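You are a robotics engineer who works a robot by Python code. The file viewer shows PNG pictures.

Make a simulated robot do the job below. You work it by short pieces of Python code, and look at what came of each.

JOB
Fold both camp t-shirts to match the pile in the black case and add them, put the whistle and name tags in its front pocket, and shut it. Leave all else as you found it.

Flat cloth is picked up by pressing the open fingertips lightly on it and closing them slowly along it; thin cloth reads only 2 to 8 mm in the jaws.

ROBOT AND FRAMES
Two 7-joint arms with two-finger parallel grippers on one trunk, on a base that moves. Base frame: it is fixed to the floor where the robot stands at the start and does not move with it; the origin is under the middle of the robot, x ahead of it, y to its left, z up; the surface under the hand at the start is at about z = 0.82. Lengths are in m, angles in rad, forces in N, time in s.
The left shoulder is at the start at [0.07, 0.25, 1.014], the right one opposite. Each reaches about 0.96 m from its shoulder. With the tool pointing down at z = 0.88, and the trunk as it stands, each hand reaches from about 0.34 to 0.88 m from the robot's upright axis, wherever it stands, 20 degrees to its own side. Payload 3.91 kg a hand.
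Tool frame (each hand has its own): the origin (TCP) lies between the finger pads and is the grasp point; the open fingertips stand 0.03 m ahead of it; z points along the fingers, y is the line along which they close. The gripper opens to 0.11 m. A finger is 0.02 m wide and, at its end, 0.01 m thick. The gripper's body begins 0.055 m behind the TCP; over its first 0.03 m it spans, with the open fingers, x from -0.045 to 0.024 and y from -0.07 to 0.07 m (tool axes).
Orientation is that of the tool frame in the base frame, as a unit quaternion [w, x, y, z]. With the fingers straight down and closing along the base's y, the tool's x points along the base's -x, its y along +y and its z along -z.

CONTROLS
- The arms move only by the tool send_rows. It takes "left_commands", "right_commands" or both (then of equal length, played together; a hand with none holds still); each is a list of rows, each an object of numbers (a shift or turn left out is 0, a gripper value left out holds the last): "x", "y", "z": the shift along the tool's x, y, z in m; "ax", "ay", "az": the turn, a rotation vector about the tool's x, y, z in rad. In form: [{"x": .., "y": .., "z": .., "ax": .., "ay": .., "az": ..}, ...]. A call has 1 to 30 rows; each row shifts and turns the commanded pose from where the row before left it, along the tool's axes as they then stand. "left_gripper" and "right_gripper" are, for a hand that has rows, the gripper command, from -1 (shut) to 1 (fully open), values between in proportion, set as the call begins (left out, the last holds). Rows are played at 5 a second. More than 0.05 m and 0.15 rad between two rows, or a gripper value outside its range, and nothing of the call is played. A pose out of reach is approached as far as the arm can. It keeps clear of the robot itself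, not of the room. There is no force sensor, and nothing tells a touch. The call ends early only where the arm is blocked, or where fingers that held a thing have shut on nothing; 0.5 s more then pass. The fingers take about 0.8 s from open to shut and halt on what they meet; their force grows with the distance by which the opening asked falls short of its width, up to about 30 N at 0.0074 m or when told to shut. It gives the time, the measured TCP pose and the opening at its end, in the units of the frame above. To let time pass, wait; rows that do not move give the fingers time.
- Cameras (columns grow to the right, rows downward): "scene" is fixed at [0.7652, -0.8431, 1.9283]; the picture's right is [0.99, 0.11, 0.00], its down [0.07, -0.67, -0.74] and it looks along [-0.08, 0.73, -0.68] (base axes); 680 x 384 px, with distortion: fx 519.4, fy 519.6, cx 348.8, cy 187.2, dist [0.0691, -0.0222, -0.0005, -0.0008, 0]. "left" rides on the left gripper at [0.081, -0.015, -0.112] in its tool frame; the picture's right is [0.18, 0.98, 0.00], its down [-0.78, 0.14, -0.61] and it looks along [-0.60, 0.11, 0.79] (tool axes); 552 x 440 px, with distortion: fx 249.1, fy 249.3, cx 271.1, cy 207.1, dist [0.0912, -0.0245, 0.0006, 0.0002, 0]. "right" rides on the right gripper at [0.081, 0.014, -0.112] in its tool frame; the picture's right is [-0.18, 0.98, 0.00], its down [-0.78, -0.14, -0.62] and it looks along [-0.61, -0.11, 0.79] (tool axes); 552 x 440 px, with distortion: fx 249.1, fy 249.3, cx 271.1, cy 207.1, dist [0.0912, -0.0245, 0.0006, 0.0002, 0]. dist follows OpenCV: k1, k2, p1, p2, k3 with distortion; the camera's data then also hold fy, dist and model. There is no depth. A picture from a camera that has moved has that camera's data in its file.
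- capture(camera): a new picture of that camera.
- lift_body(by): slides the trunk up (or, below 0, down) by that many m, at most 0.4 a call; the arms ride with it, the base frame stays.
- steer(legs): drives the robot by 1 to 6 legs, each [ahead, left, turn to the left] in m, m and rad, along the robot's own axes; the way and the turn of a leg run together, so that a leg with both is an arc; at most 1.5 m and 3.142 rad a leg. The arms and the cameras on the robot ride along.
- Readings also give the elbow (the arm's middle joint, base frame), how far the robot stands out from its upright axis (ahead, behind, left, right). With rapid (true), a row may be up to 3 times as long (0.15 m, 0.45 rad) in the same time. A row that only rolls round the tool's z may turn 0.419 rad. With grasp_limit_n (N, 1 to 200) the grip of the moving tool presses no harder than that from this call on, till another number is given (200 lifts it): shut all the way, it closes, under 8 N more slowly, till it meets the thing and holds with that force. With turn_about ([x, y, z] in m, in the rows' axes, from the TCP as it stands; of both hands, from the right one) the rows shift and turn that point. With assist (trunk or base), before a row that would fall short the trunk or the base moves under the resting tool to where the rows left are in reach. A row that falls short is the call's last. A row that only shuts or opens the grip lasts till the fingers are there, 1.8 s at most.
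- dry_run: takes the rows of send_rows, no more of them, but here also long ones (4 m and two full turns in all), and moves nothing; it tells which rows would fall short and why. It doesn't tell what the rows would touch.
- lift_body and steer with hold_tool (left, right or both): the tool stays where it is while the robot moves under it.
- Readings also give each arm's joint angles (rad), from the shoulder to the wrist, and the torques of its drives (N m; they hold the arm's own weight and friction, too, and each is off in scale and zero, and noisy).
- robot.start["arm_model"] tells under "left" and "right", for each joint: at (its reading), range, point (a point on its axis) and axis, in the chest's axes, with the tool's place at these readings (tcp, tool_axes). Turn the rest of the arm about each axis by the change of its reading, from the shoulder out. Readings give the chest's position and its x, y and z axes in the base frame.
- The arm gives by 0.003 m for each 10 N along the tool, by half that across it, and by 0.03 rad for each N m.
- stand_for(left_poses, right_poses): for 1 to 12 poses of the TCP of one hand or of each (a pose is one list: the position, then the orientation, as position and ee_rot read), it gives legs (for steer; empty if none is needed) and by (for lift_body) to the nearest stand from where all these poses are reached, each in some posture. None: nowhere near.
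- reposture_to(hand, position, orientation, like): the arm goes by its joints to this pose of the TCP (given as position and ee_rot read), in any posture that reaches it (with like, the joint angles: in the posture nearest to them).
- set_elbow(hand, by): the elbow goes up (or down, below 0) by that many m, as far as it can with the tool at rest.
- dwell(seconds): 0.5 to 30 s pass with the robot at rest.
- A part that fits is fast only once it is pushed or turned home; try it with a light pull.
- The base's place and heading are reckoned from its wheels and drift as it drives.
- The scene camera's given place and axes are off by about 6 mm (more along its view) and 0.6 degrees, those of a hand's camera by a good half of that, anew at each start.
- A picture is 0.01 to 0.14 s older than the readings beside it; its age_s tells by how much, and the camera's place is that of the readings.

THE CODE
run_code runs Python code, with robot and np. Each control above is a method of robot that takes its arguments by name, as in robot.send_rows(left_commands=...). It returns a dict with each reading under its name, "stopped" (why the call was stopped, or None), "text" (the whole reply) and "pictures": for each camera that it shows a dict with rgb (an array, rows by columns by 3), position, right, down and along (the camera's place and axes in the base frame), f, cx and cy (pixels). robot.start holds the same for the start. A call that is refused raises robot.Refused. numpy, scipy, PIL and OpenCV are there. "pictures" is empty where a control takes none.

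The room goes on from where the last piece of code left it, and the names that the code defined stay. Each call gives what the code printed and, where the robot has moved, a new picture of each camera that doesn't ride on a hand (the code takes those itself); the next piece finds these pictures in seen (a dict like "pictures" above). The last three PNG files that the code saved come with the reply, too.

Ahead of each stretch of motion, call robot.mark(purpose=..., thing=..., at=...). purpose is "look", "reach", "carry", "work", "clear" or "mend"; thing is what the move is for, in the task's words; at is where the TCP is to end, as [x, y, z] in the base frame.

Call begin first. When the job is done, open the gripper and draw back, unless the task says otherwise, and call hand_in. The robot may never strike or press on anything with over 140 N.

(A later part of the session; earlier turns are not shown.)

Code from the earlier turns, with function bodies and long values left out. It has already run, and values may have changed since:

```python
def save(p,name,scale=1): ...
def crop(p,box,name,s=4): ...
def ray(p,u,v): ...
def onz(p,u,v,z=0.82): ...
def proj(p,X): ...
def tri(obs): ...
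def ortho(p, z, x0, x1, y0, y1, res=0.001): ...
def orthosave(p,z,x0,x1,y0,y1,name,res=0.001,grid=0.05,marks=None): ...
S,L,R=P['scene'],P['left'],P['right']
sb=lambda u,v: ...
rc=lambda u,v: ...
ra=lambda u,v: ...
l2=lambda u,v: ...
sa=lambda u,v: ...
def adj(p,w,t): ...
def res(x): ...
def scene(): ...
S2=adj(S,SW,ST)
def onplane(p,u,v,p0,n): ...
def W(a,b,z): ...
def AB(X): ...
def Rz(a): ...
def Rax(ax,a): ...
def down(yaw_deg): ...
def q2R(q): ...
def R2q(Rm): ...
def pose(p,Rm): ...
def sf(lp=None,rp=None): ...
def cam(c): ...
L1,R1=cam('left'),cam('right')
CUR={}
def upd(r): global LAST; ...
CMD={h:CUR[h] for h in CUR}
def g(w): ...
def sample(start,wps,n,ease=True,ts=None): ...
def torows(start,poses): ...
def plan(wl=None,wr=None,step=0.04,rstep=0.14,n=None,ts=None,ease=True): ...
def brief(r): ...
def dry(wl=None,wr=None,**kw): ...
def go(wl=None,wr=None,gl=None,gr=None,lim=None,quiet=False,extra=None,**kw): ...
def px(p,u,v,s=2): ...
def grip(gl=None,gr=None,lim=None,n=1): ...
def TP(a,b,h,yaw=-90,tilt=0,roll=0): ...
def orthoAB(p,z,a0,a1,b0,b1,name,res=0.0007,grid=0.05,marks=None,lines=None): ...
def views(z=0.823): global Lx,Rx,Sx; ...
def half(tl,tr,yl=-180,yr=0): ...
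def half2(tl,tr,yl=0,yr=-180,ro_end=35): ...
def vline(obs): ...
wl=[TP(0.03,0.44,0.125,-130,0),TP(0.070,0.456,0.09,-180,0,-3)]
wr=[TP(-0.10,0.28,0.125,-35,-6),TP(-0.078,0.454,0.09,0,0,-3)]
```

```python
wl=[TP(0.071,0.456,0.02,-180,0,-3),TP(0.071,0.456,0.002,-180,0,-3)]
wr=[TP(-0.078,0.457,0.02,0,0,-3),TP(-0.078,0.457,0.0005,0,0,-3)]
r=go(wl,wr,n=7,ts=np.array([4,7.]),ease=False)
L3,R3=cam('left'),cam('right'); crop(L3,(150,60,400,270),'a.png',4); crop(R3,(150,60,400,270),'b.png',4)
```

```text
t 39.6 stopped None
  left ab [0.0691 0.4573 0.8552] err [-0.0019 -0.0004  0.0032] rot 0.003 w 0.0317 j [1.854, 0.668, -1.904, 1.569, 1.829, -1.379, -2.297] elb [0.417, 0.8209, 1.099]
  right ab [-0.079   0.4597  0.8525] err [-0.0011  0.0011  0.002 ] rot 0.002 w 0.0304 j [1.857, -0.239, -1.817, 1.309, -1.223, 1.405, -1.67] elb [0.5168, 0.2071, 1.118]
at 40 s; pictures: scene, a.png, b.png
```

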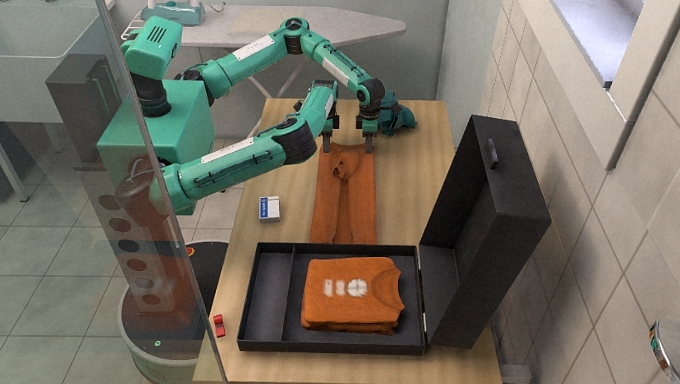

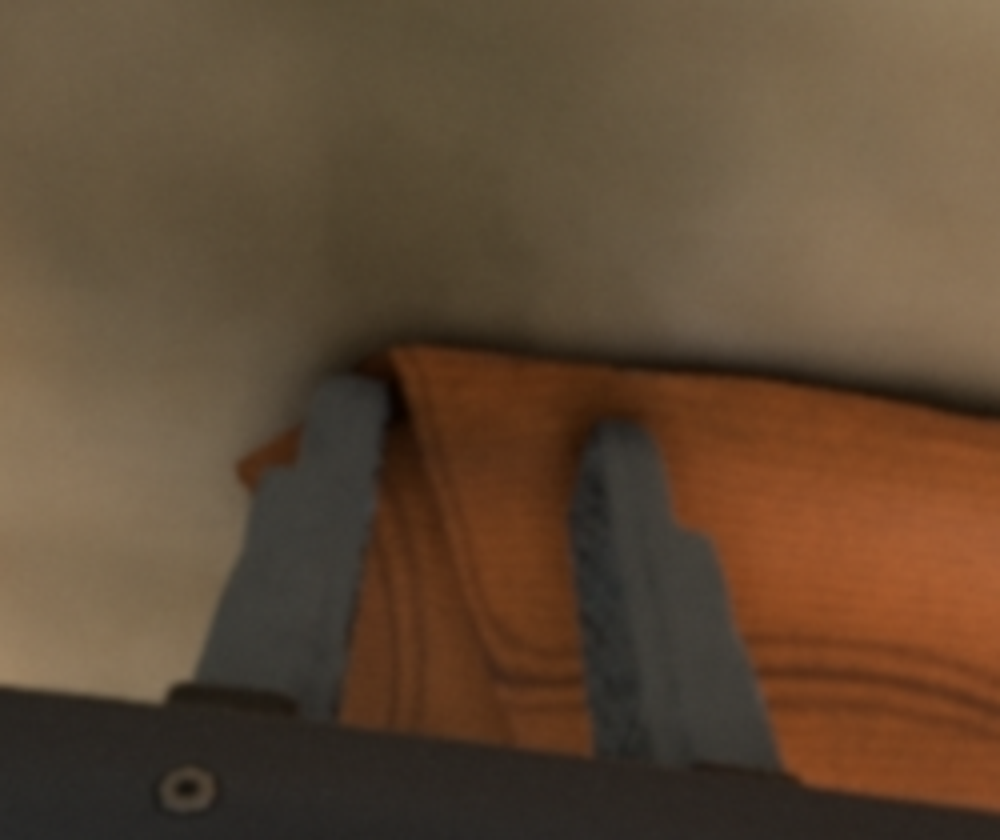

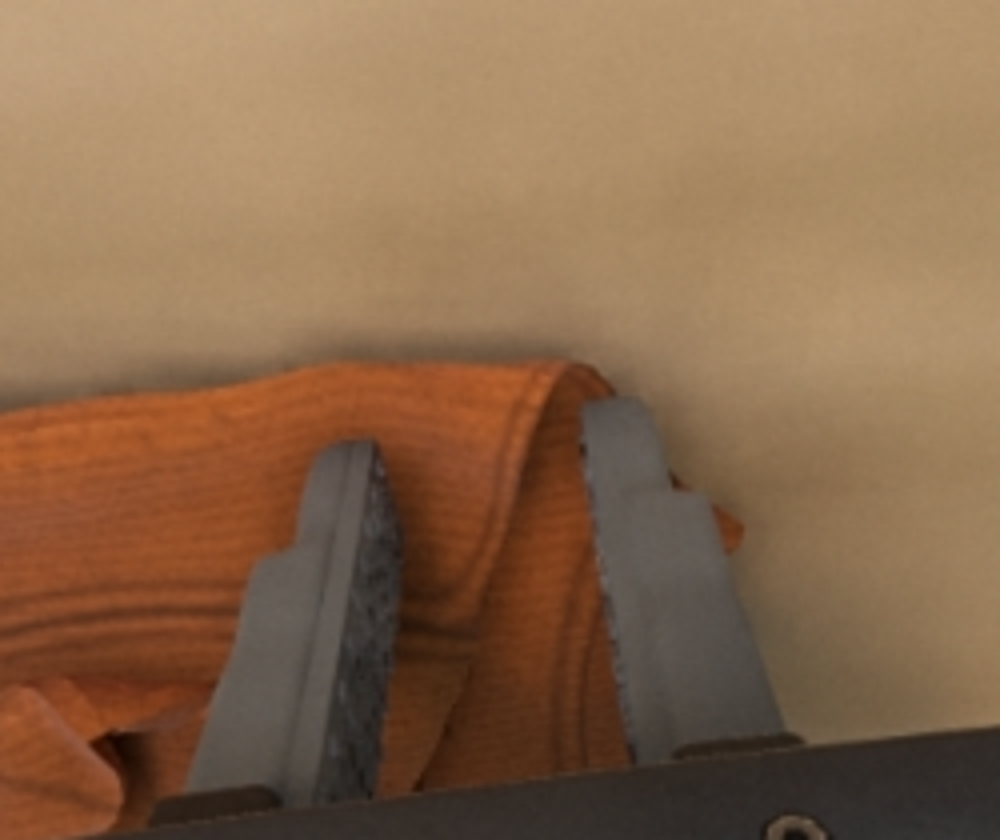

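```python
robot.mark(purpose='work',thing='camp t-shirt',at=list(CMD['left'][0]))
r=grip(0,0,lim=7)
L3,R3=cam('left'),cam('right'); crop(L3,(150,60,400,270),'a.png',4); crop(R3,(150,60,400,270),'b.png',4)
Sx=cam('scene'); orthoAB(Sx,0.826,-0.33,0.33,-0.35,0.65,'c.png')
```

```text
t 41.8 stopped None
  left ab [0.0689 0.4568 0.8554] err [-0.0021 -0.0009  0.0034] rot 0.004 w 0.0063 j [1.854, 0.67, -1.902, 1.573, 1.824, -1.377, -2.295] elb [0.416, 0.8211, 1.0991]
  right ab [-0.0795  0.4593  0.8528] err [-0.0016  0.0006  0.0023] rot 0.004 w 0.0026 j [1.857, -0.241, -1.815, 1.309, -1.223, 1.407, -1.67] elb [0.5168, 0.2071, 1.118]
at 42 s; pictures: scene, a.png, b.png, c.png
```

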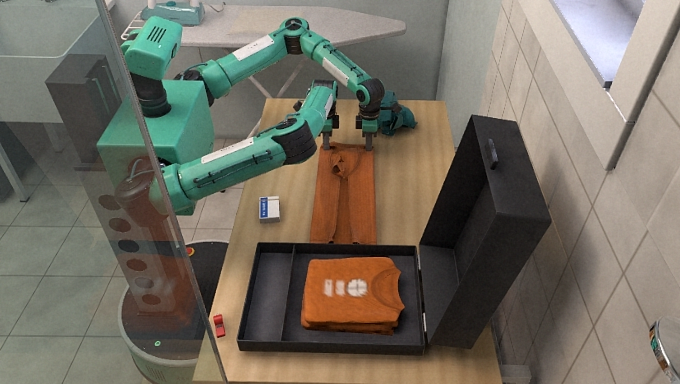

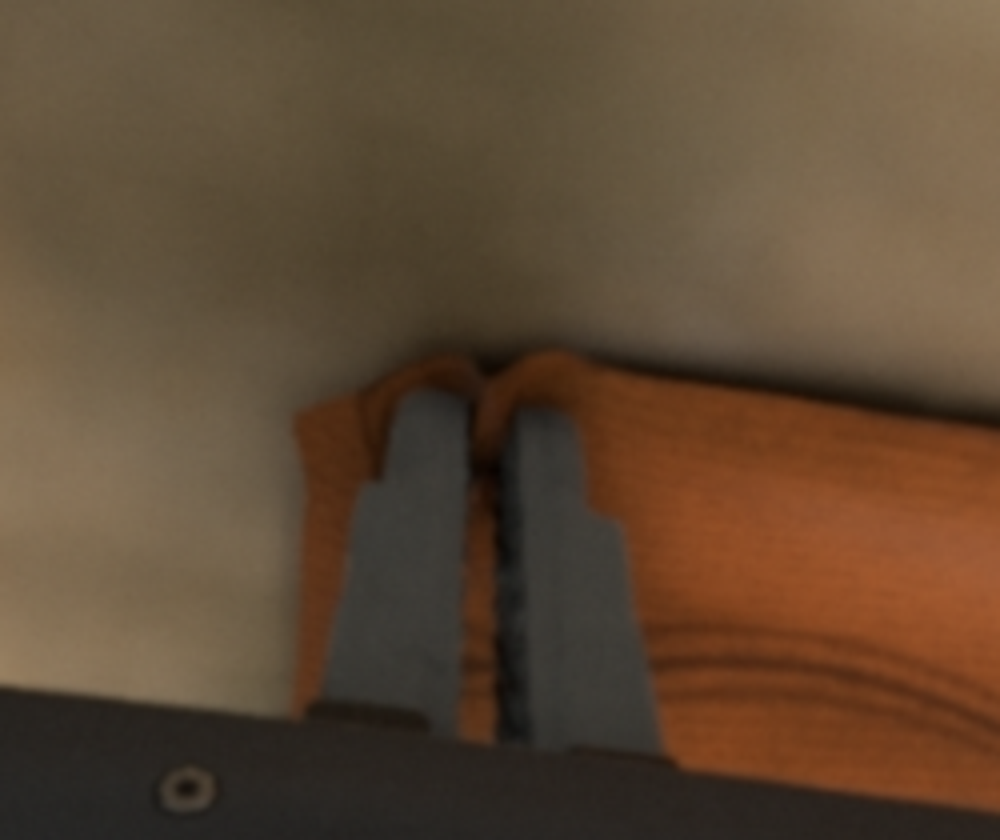

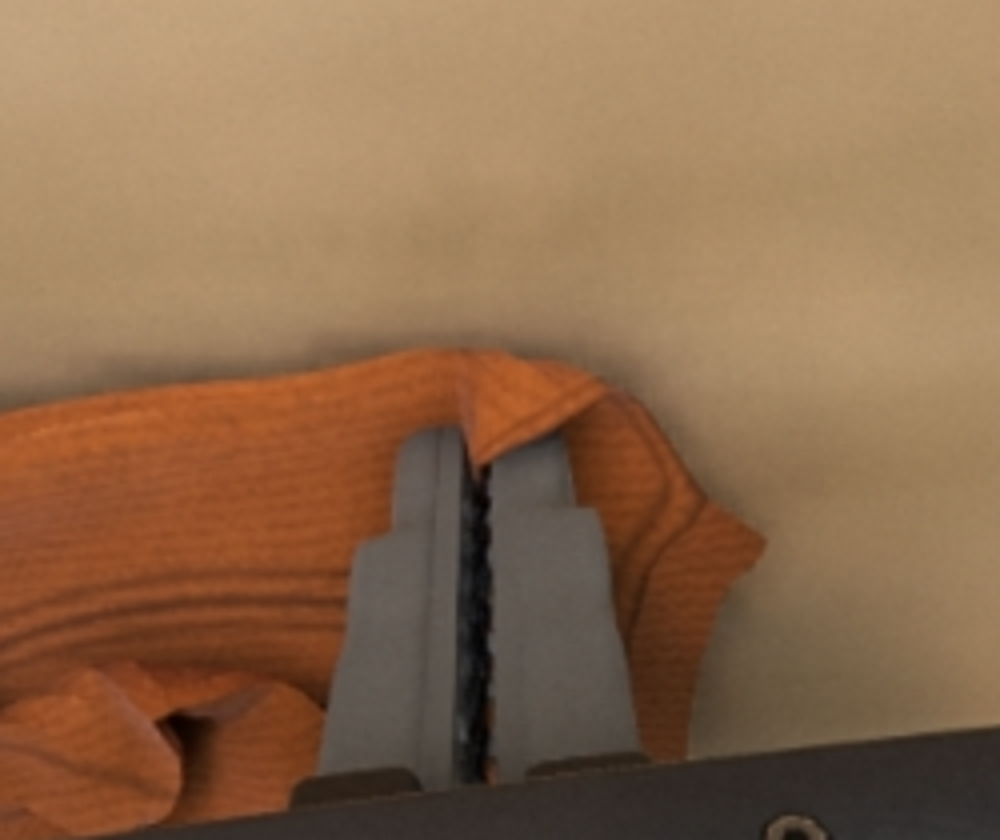

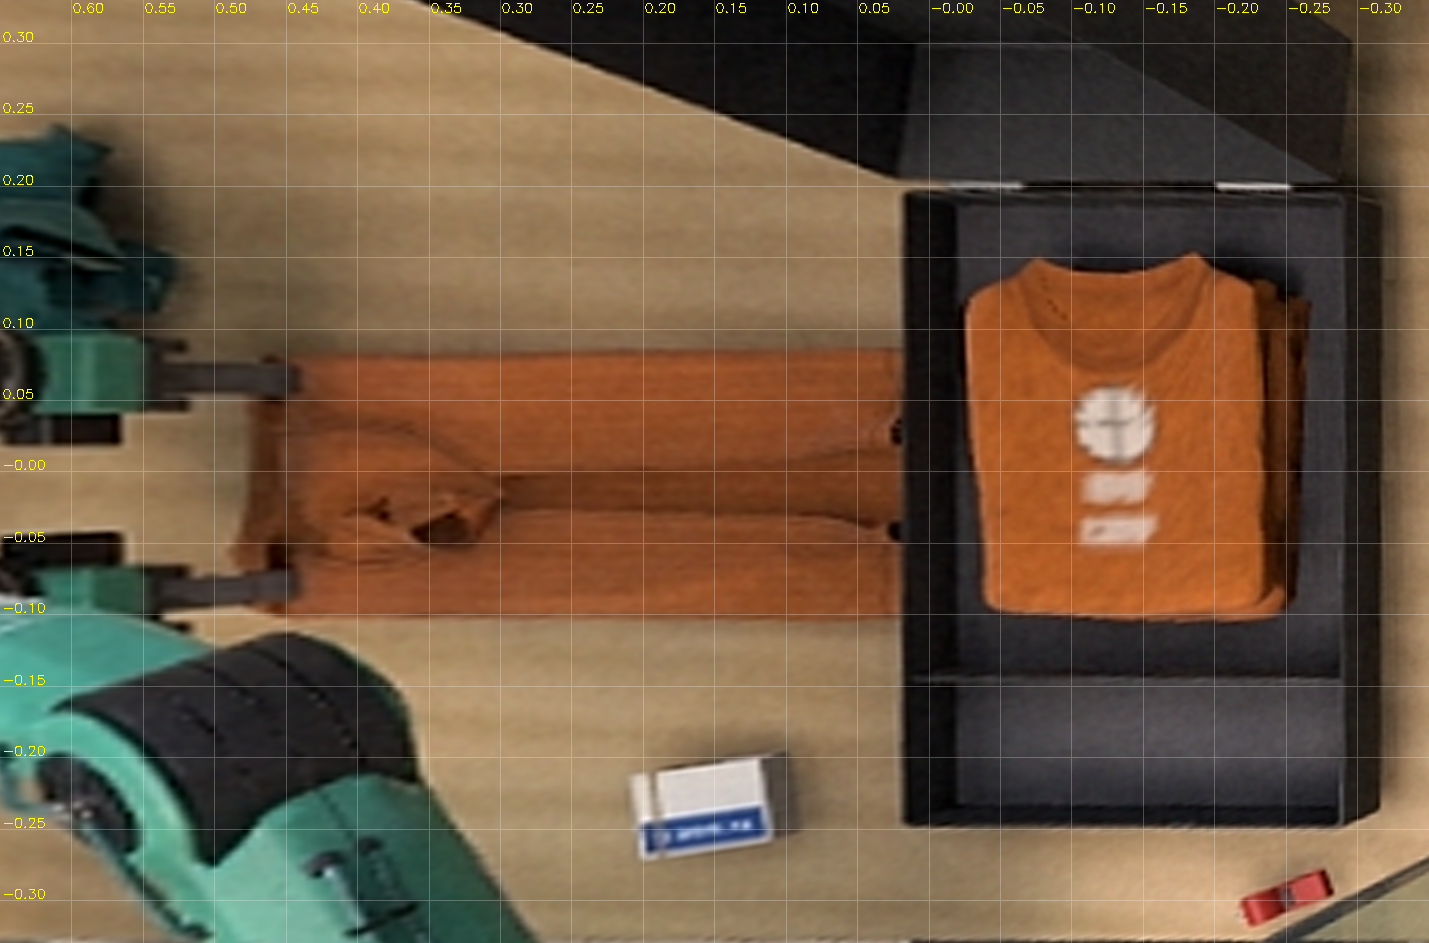

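```python
al,ar=0.071,-0.078
wl=[TP(al,b,h,-180,0,ro) for b,h,ro in[(0.449,0.045,0),(0.415,0.115,6),(0.355,0.172,14)]]
wr=[TP(ar,b,h,0,0,ro) for b,h,ro in[(0.450,0.045,0),(0.415,0.115,6),(0.355,0.172,14)]]
robot.mark(purpose='work',thing='camp t-shirt',at=list(TP(al,0.04,0.03)[0]))
r=go(wl,wr,n=10,lim=25,gl=0,gr=0)
views(0.826); crop(Sx,(230,60,480,260),'c.png',5)
```

```text
t 45.0 stopped None
  left ab [0.0689 0.3472 1.0228] err [-0.0021 -0.0007  0.0017] rot 0.002 w 0.0026 j [2.094, 0.29, -1.885, 1.318, 1.943, -1.758, -2.206] elb [0.4521, 0.6858, 1.203]
  right ab [-0.0787  0.3469  1.022 ] err [-0.0007 -0.0009  0.0009] rot 0.007 w 0.0023 j [2.007, 0.194, -1.578, 1.632, -1.114, 1.384, -1.698] elb [0.5192, 0.035, 1.1818]
at 45 s; pictures: scene, a.png, b.png, c.png
```

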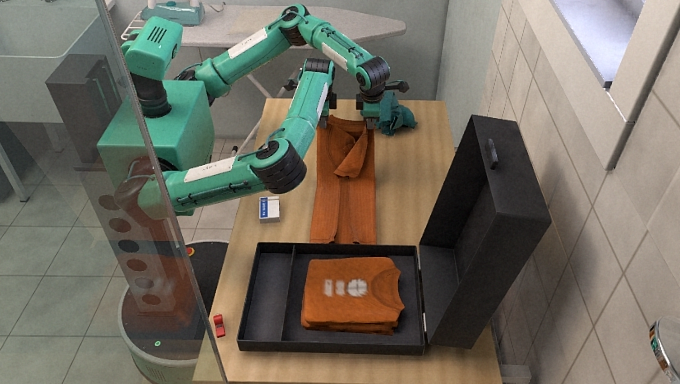

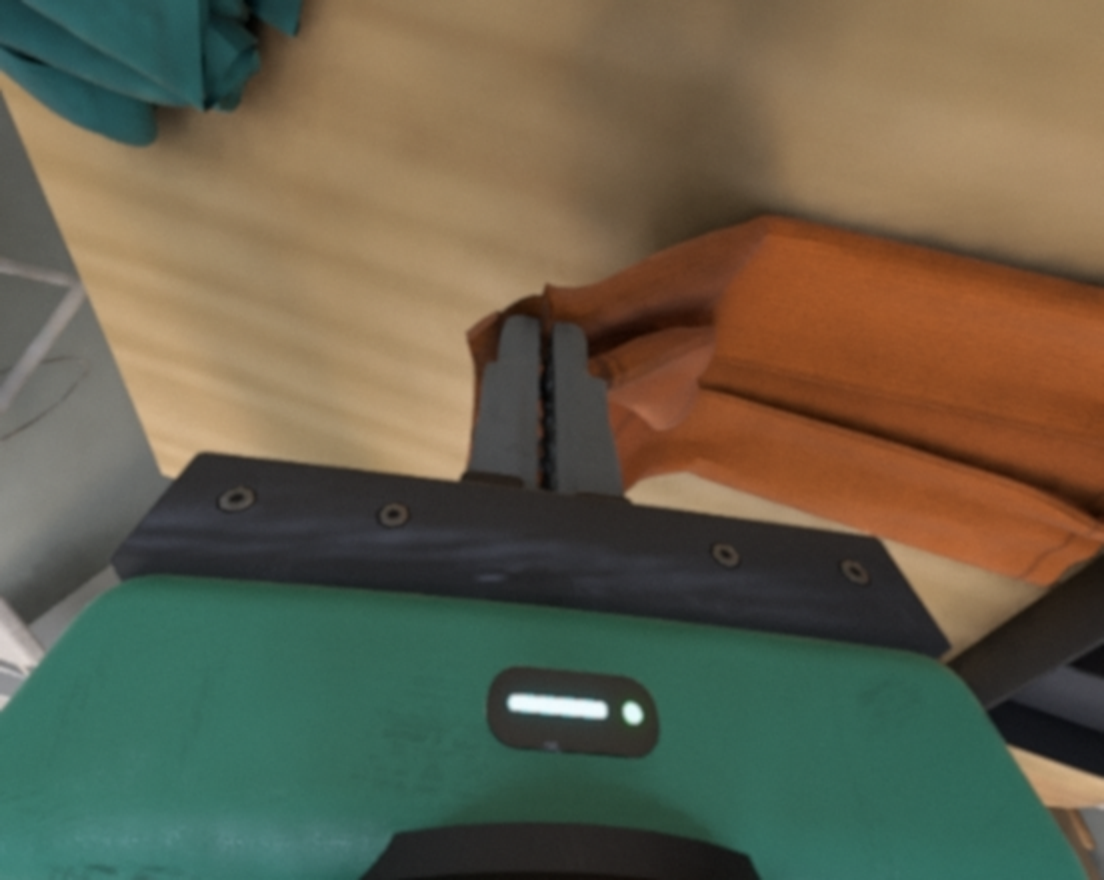

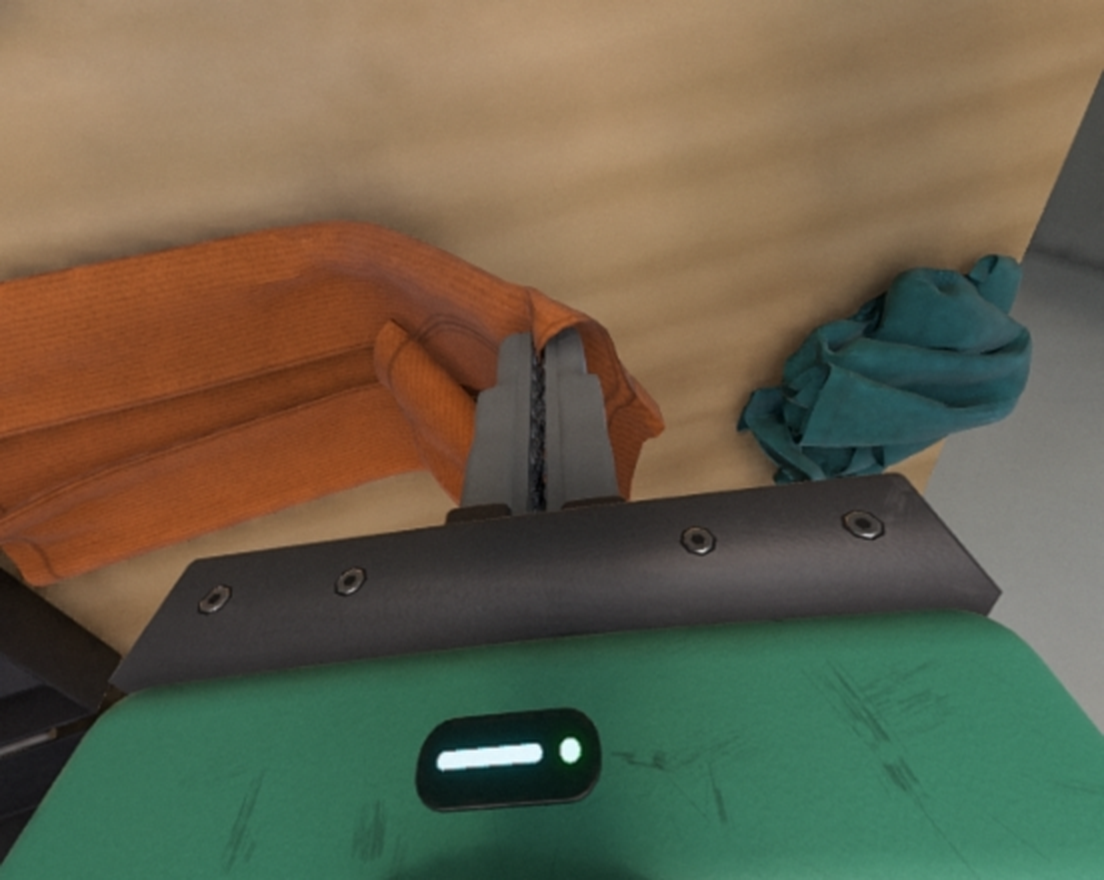

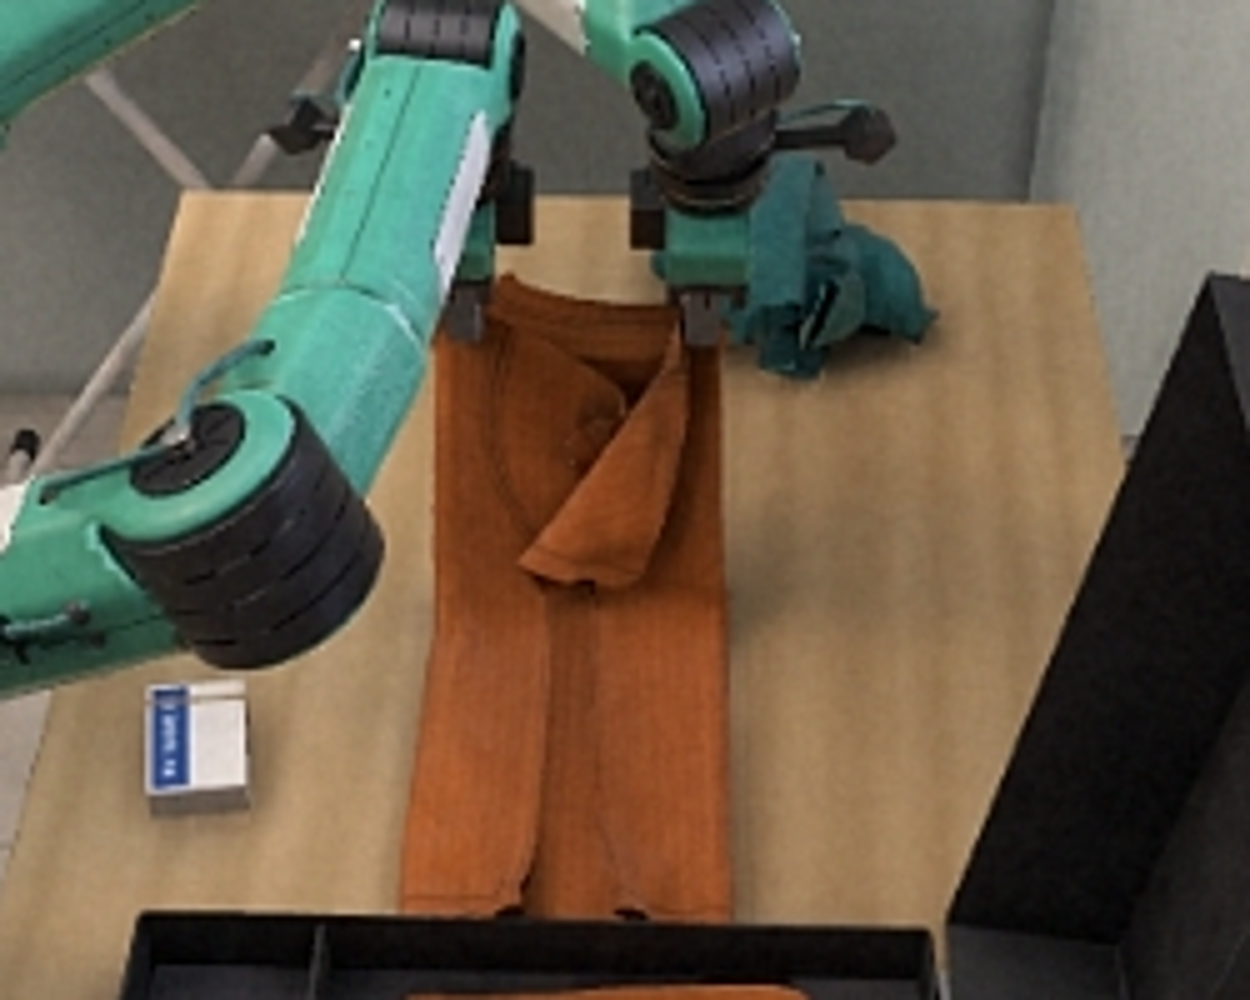

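```python
def steer(legs,**kw):
    r=robot.steer(legs=legs,**kw); upd(r)
    for h in CUR: CMD[h]=CUR[h]
    brief(r); print(r['robot x, y, heading']); return r
r=steer([[0.0,-0.21,0.0]])
views(0.826); crop(Sx,(230,80,480,280),'c.png',5)
```

```text
t 47.0 stopped None
  left ab [0.0683 0.1386 1.0226] err [0. 0. 0.] rot 0.000 w 0.0026 j [2.094, 0.291, -1.885, 1.318, 1.943, -1.758, -2.206] elb [0.4668, 0.476, 1.203]
  right ab [-0.0802  0.1376  1.0216] err [0. 0. 0.] rot 0.000 w 0.0023 j [2.005, 0.197, -1.574, 1.635, -1.114, 1.381, -1.705] elb [0.5362, -0.1759, 1.1809]
[0.0849, 0.0979, 0.074]
at 47 s; pictures: scene, a.png, b.png, c.png
```

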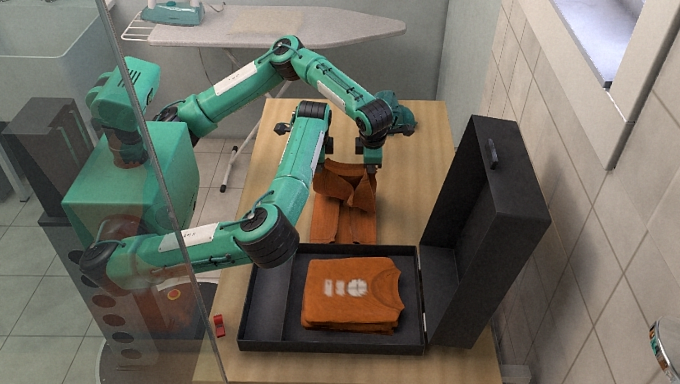

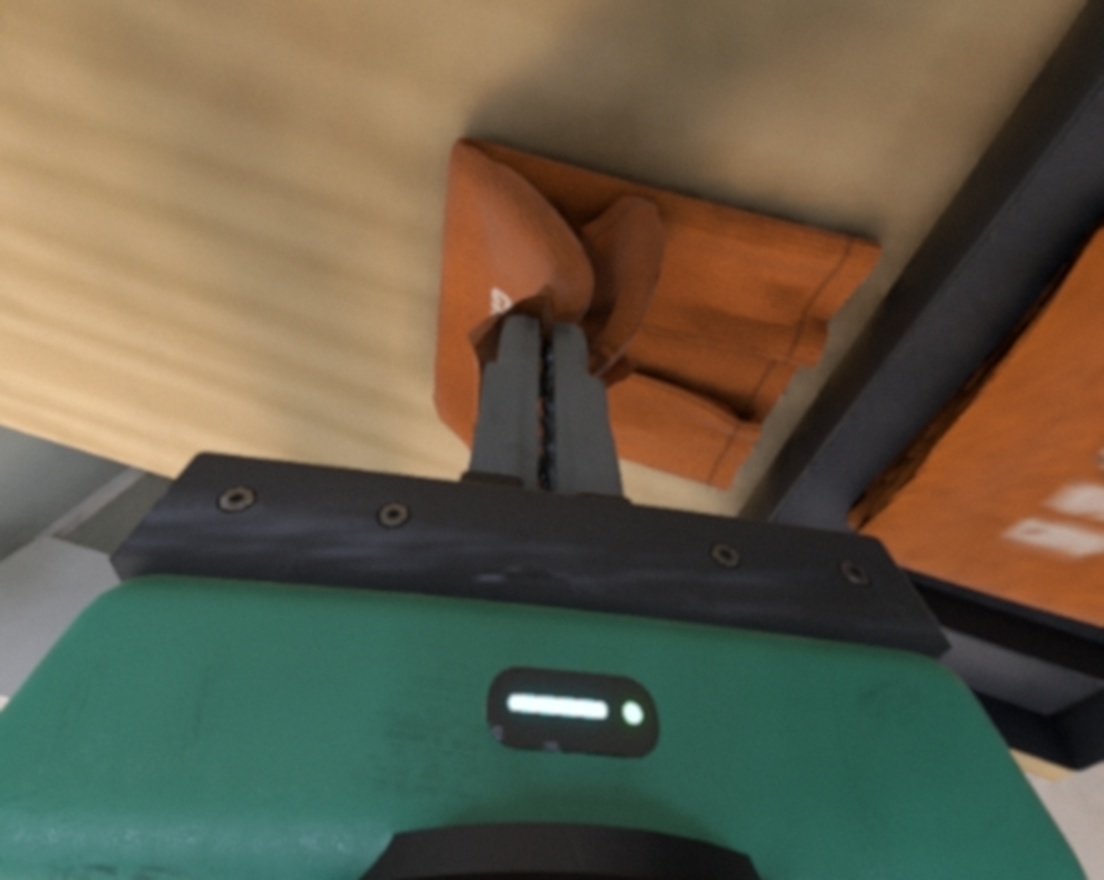

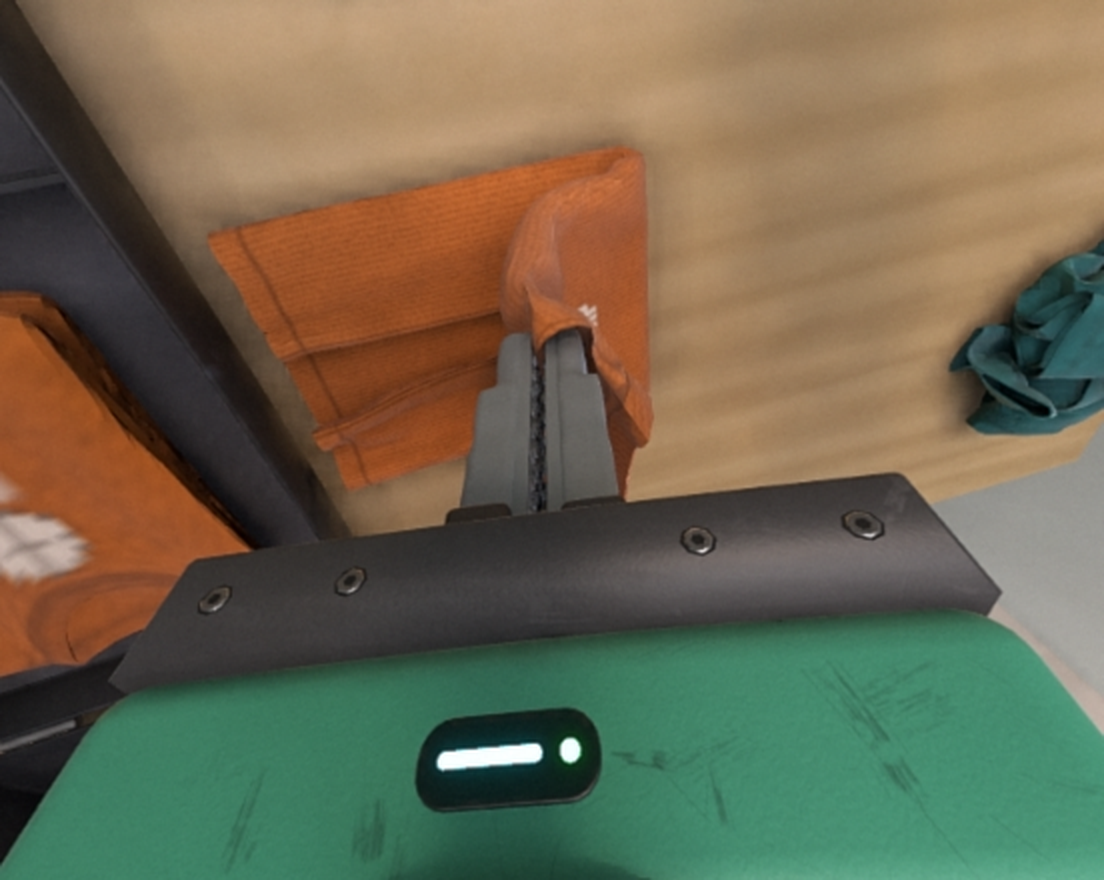

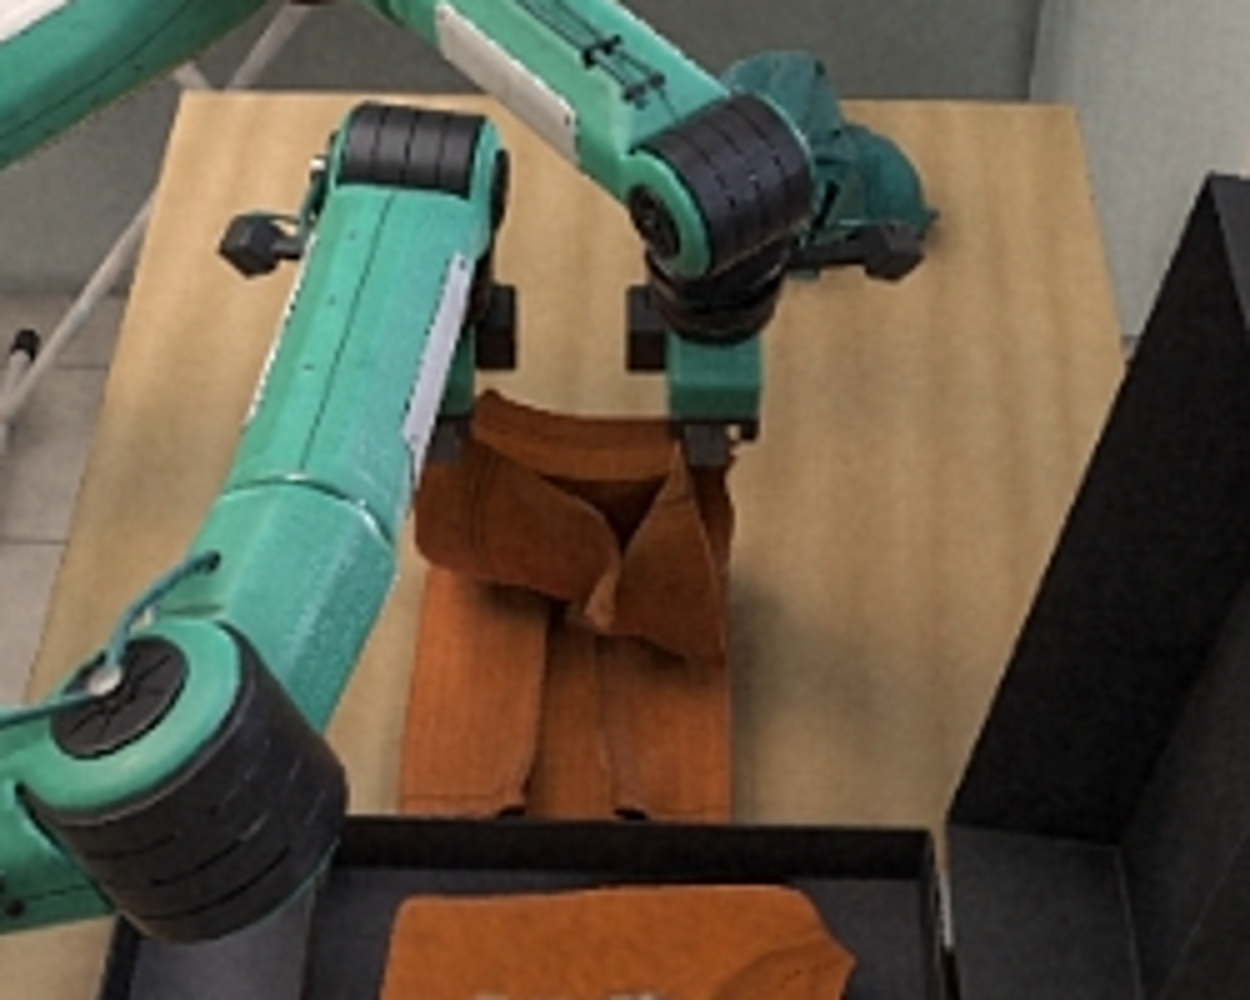

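```python
for nm,o in [('hem near',px(Rx,208,236)),('hem far R',px(Rx,348,490)),('fold near',px(Rx,640,152)),('hem far L',px(Lx,880,245)),('hem near L',px(Lx,727,488)),('fold far',px(Lx,460,141))]:
    print(nm,AB(onz(*o,0.827)))
print('wall',AB(onz(*px(Rx,160,215),0.82)),AB(onz(*px(Lx,925,240),0.82)))
wl=[TP(al+da,b,h,-180,0,ro) for da,b,h,ro in[(-0.008,0.108,0.14,22),(-0.004,0.068,0.085,32),(0,0.046,0.030,38)]]
wr=[TP(ar+da,b,h,0,0,ro) for da,b,h,ro in[(-0.004,0.108,0.14,22),(-0.002,0.068,0.085,32),(0,0.046,0.030,38)]]
dry(wl,wr,n=12)
```

```text
hem near [-0.1005  0.0068  0.827 ]
hem far R [ 0.0897 -0.      0.827 ]
fold near [-0.0912  0.246   0.827 ]
hem far L [0.0847 0.0047 0.827 ]
hem near L [-0.1037  0.0071  0.827 ]
fold far [0.085  0.2398 0.827 ]
wall [-0.113  -0.0108  0.82  ] [ 0.0901 -0.0163  0.82  ]
12 rows: every row is in reach
at 47 s; pictures: scene
```

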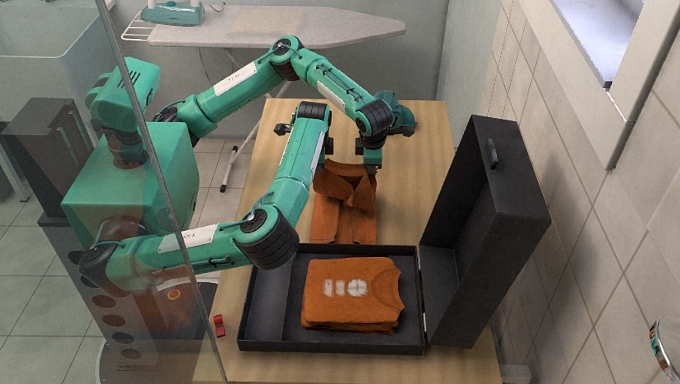

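```python
wl=[TP(al+da,b,h,-180,0,ro) for da,b,h,ro in[(-0.010,0.108,0.14,21),(-0.005,0.068,0.085,29),(0,0.046,0.030,33)]]
wr=[TP(ar+da,b,h,0,0,ro) for da,b,h,ro in[(-0.004,0.108,0.14,21),(-0.002,0.068,0.085,29),(0,0.046,0.030,33)]]
r=go(wl,wr,n=12)
views(0.835); crop(Sx,(260,130,460,280),'c.png',6)
```

```text
STOPPED t: 50.6
left_position: [0.7276, 0.1611, 0.92]
left_ee_rot: [-0.259, 0.965, 0.041, -0.01]
left_gripper_width: 0.0026
left_joint angles: [1.957, -0.021, -1.998, 1.168, 1.845, -1.81, -2.089]
left_joint torques: [24.52, 4.28, 7.01, -5.39, -0.49, -0.65, -0.05]
left_elbow: [0.51, 0.357, 1.157]
right_position: [0.5833, 0.1647, 0.9198]
right_ee_rot: [-0.013, -0.045, 0.966, 0.255]
right_gripper_width: 0.0023
right_joint angles: [1.773, 0.513, -1.609, 1.93, -1.29, 1.058, -1.77]
right_joint torques: [21.83, -0.78, 9.64, -1.43, 0.17, -0.6, -0.03]
right_elbow: [0.5381, -0.2951, 1.085]
left joints allow a turn about the tool's z of: [0.873, -5.236]
right joints allow a turn about the tool's z of: [1.745, -1.222]
trunk travel left (down, up): [-0.449, 0.491]
robot x, y, heading: [0.0851, 0.0982, 0.076]
stands out: [0.75, 0.29, 0.31, 0.5]
chest position: [0.0898, 0.099, 1.0137]
chest axes: [[0.997, 0.0769, -0.0047], [-0.0769, 0.997, 0.0012], [0.0047, -0.0008, 1.0]]
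stopped in row 10 (right hand): the arm was blocked; the commanded pose is now the measured one
t 50.6 stopped stopped in row 10 (right hand): the arm was blocked; the commanded pose is now the measured one
  left ab [0.0675 0.0469 0.92  ] err [0. 0. 0.] rot 0.000 w 0.0026 j [1.957, -0.021, -1.998, 1.168, 1.845, -1.81, -2.089] elb [0.51, 0.357, 1.157]
  right ab [-0.0761  0.0619  0.9198] err [0. 0. 0.] rot 0.000 w 0.0023 j [1.773, 0.513, -1.609, 1.93, -1.29, 1.058, -1.77] elb [0.5381, -0.2951, 1.085]
at 51 s; pictures: scene, a.png, b.png, c.png
```

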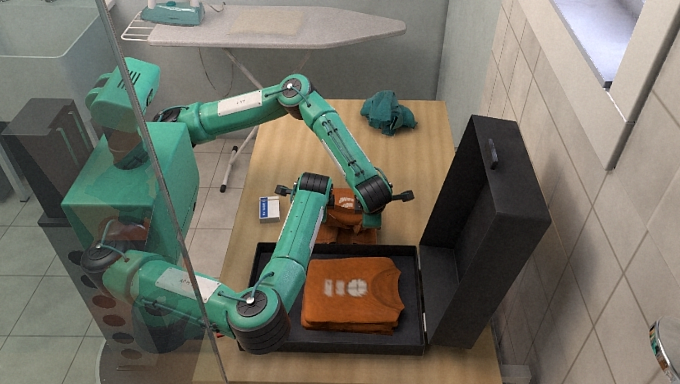

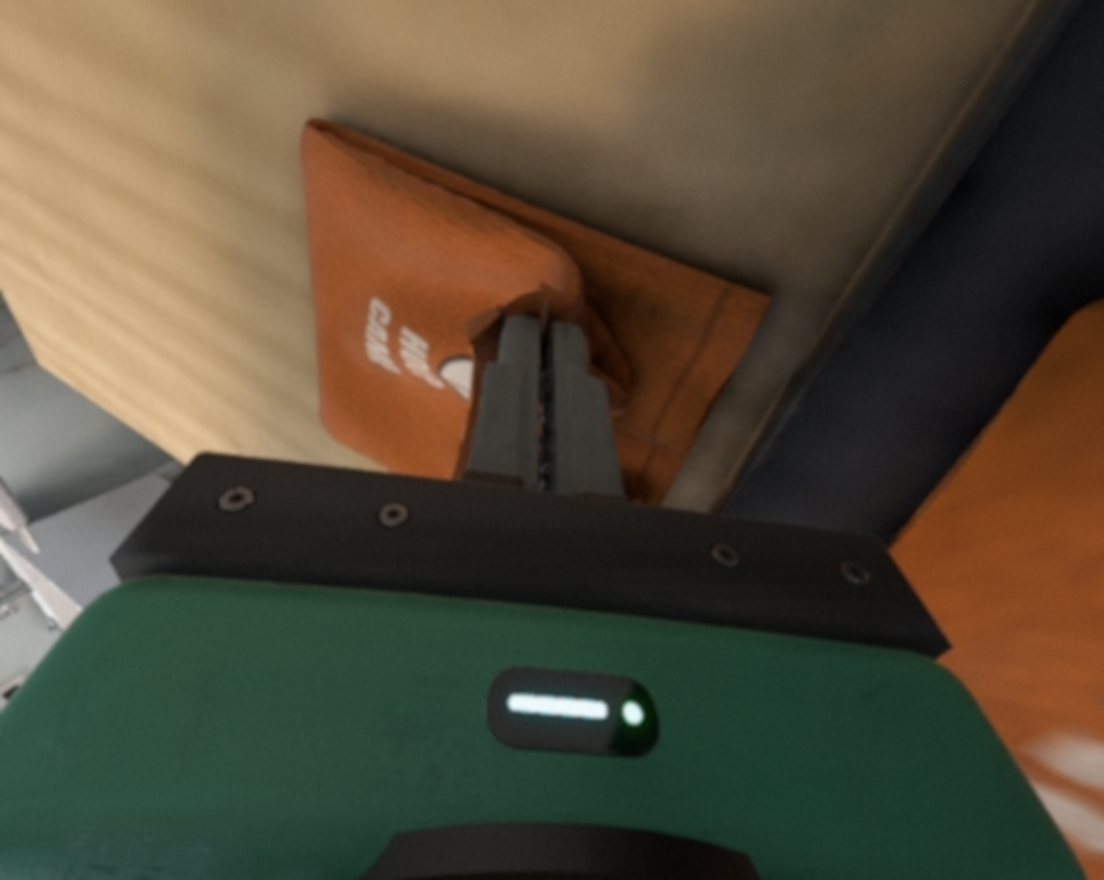

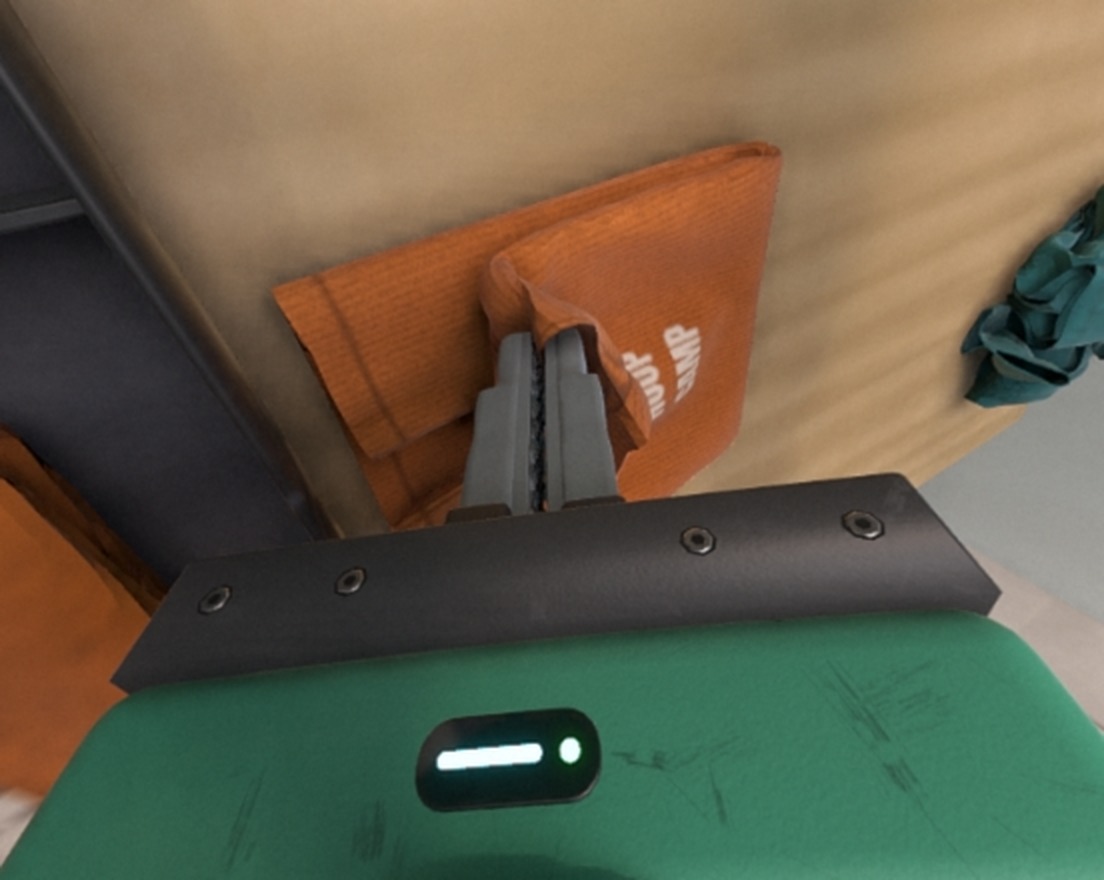

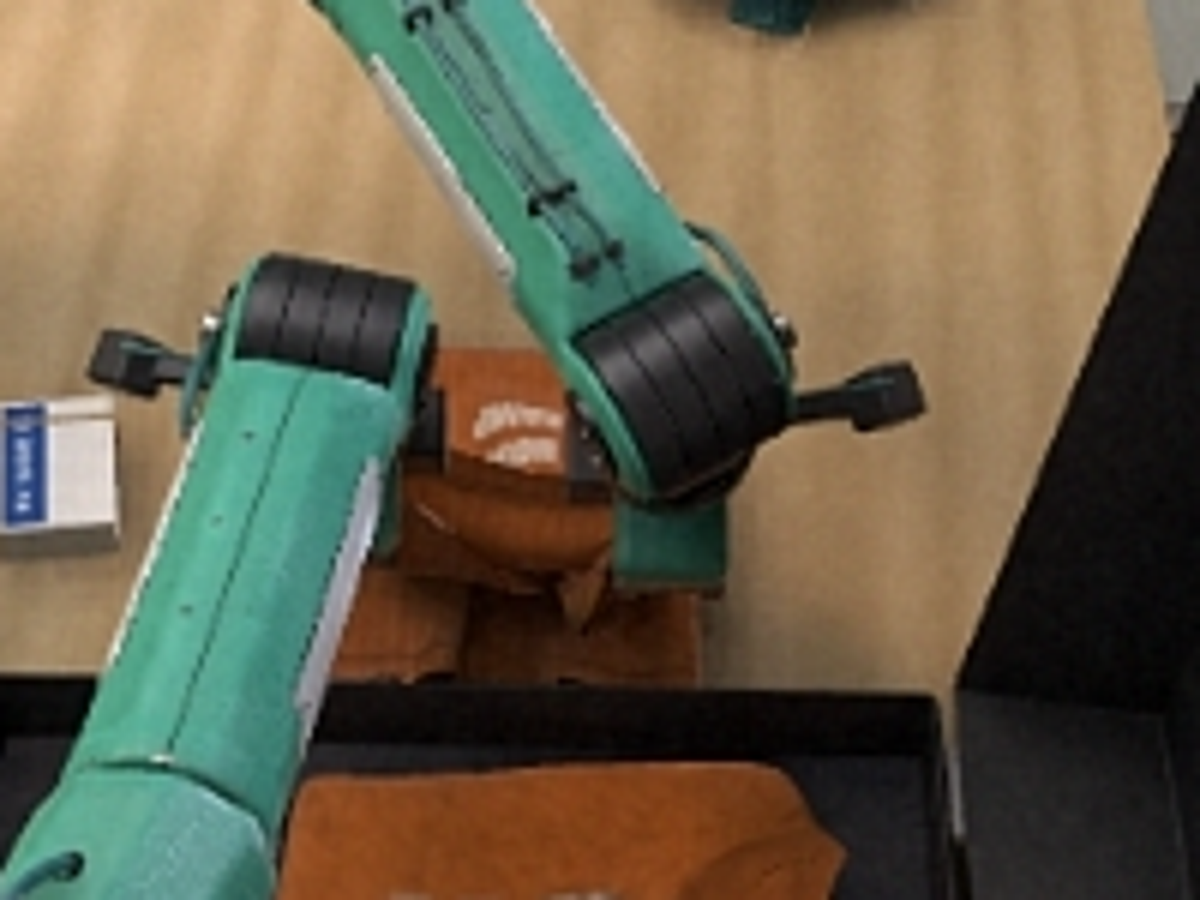

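```python
crop(R1,(0,0,120,140),'a.png',7); crop(Sx,(120,200,340,384),'b.png',6)
for uv in[(3,154),(55,141)]: print(vline([(S2,100,2),(S2,160,190),(S2,226,381),px(R,380,245),px(R,200,480),px(R1,*uv)]))
```

```text
(array([ 0.4568, -0.3234]), array([-0.0046, -0.0079,  0.0009, -0.0048, -0.0051, -0.002 ]))
(array([ 0.4566, -0.3231]), array([-0.0046, -0.0079,  0.0009, -0.0047, -0.0051, -0.002 ]))
at 51 s; pictures: a.png, b.png
```

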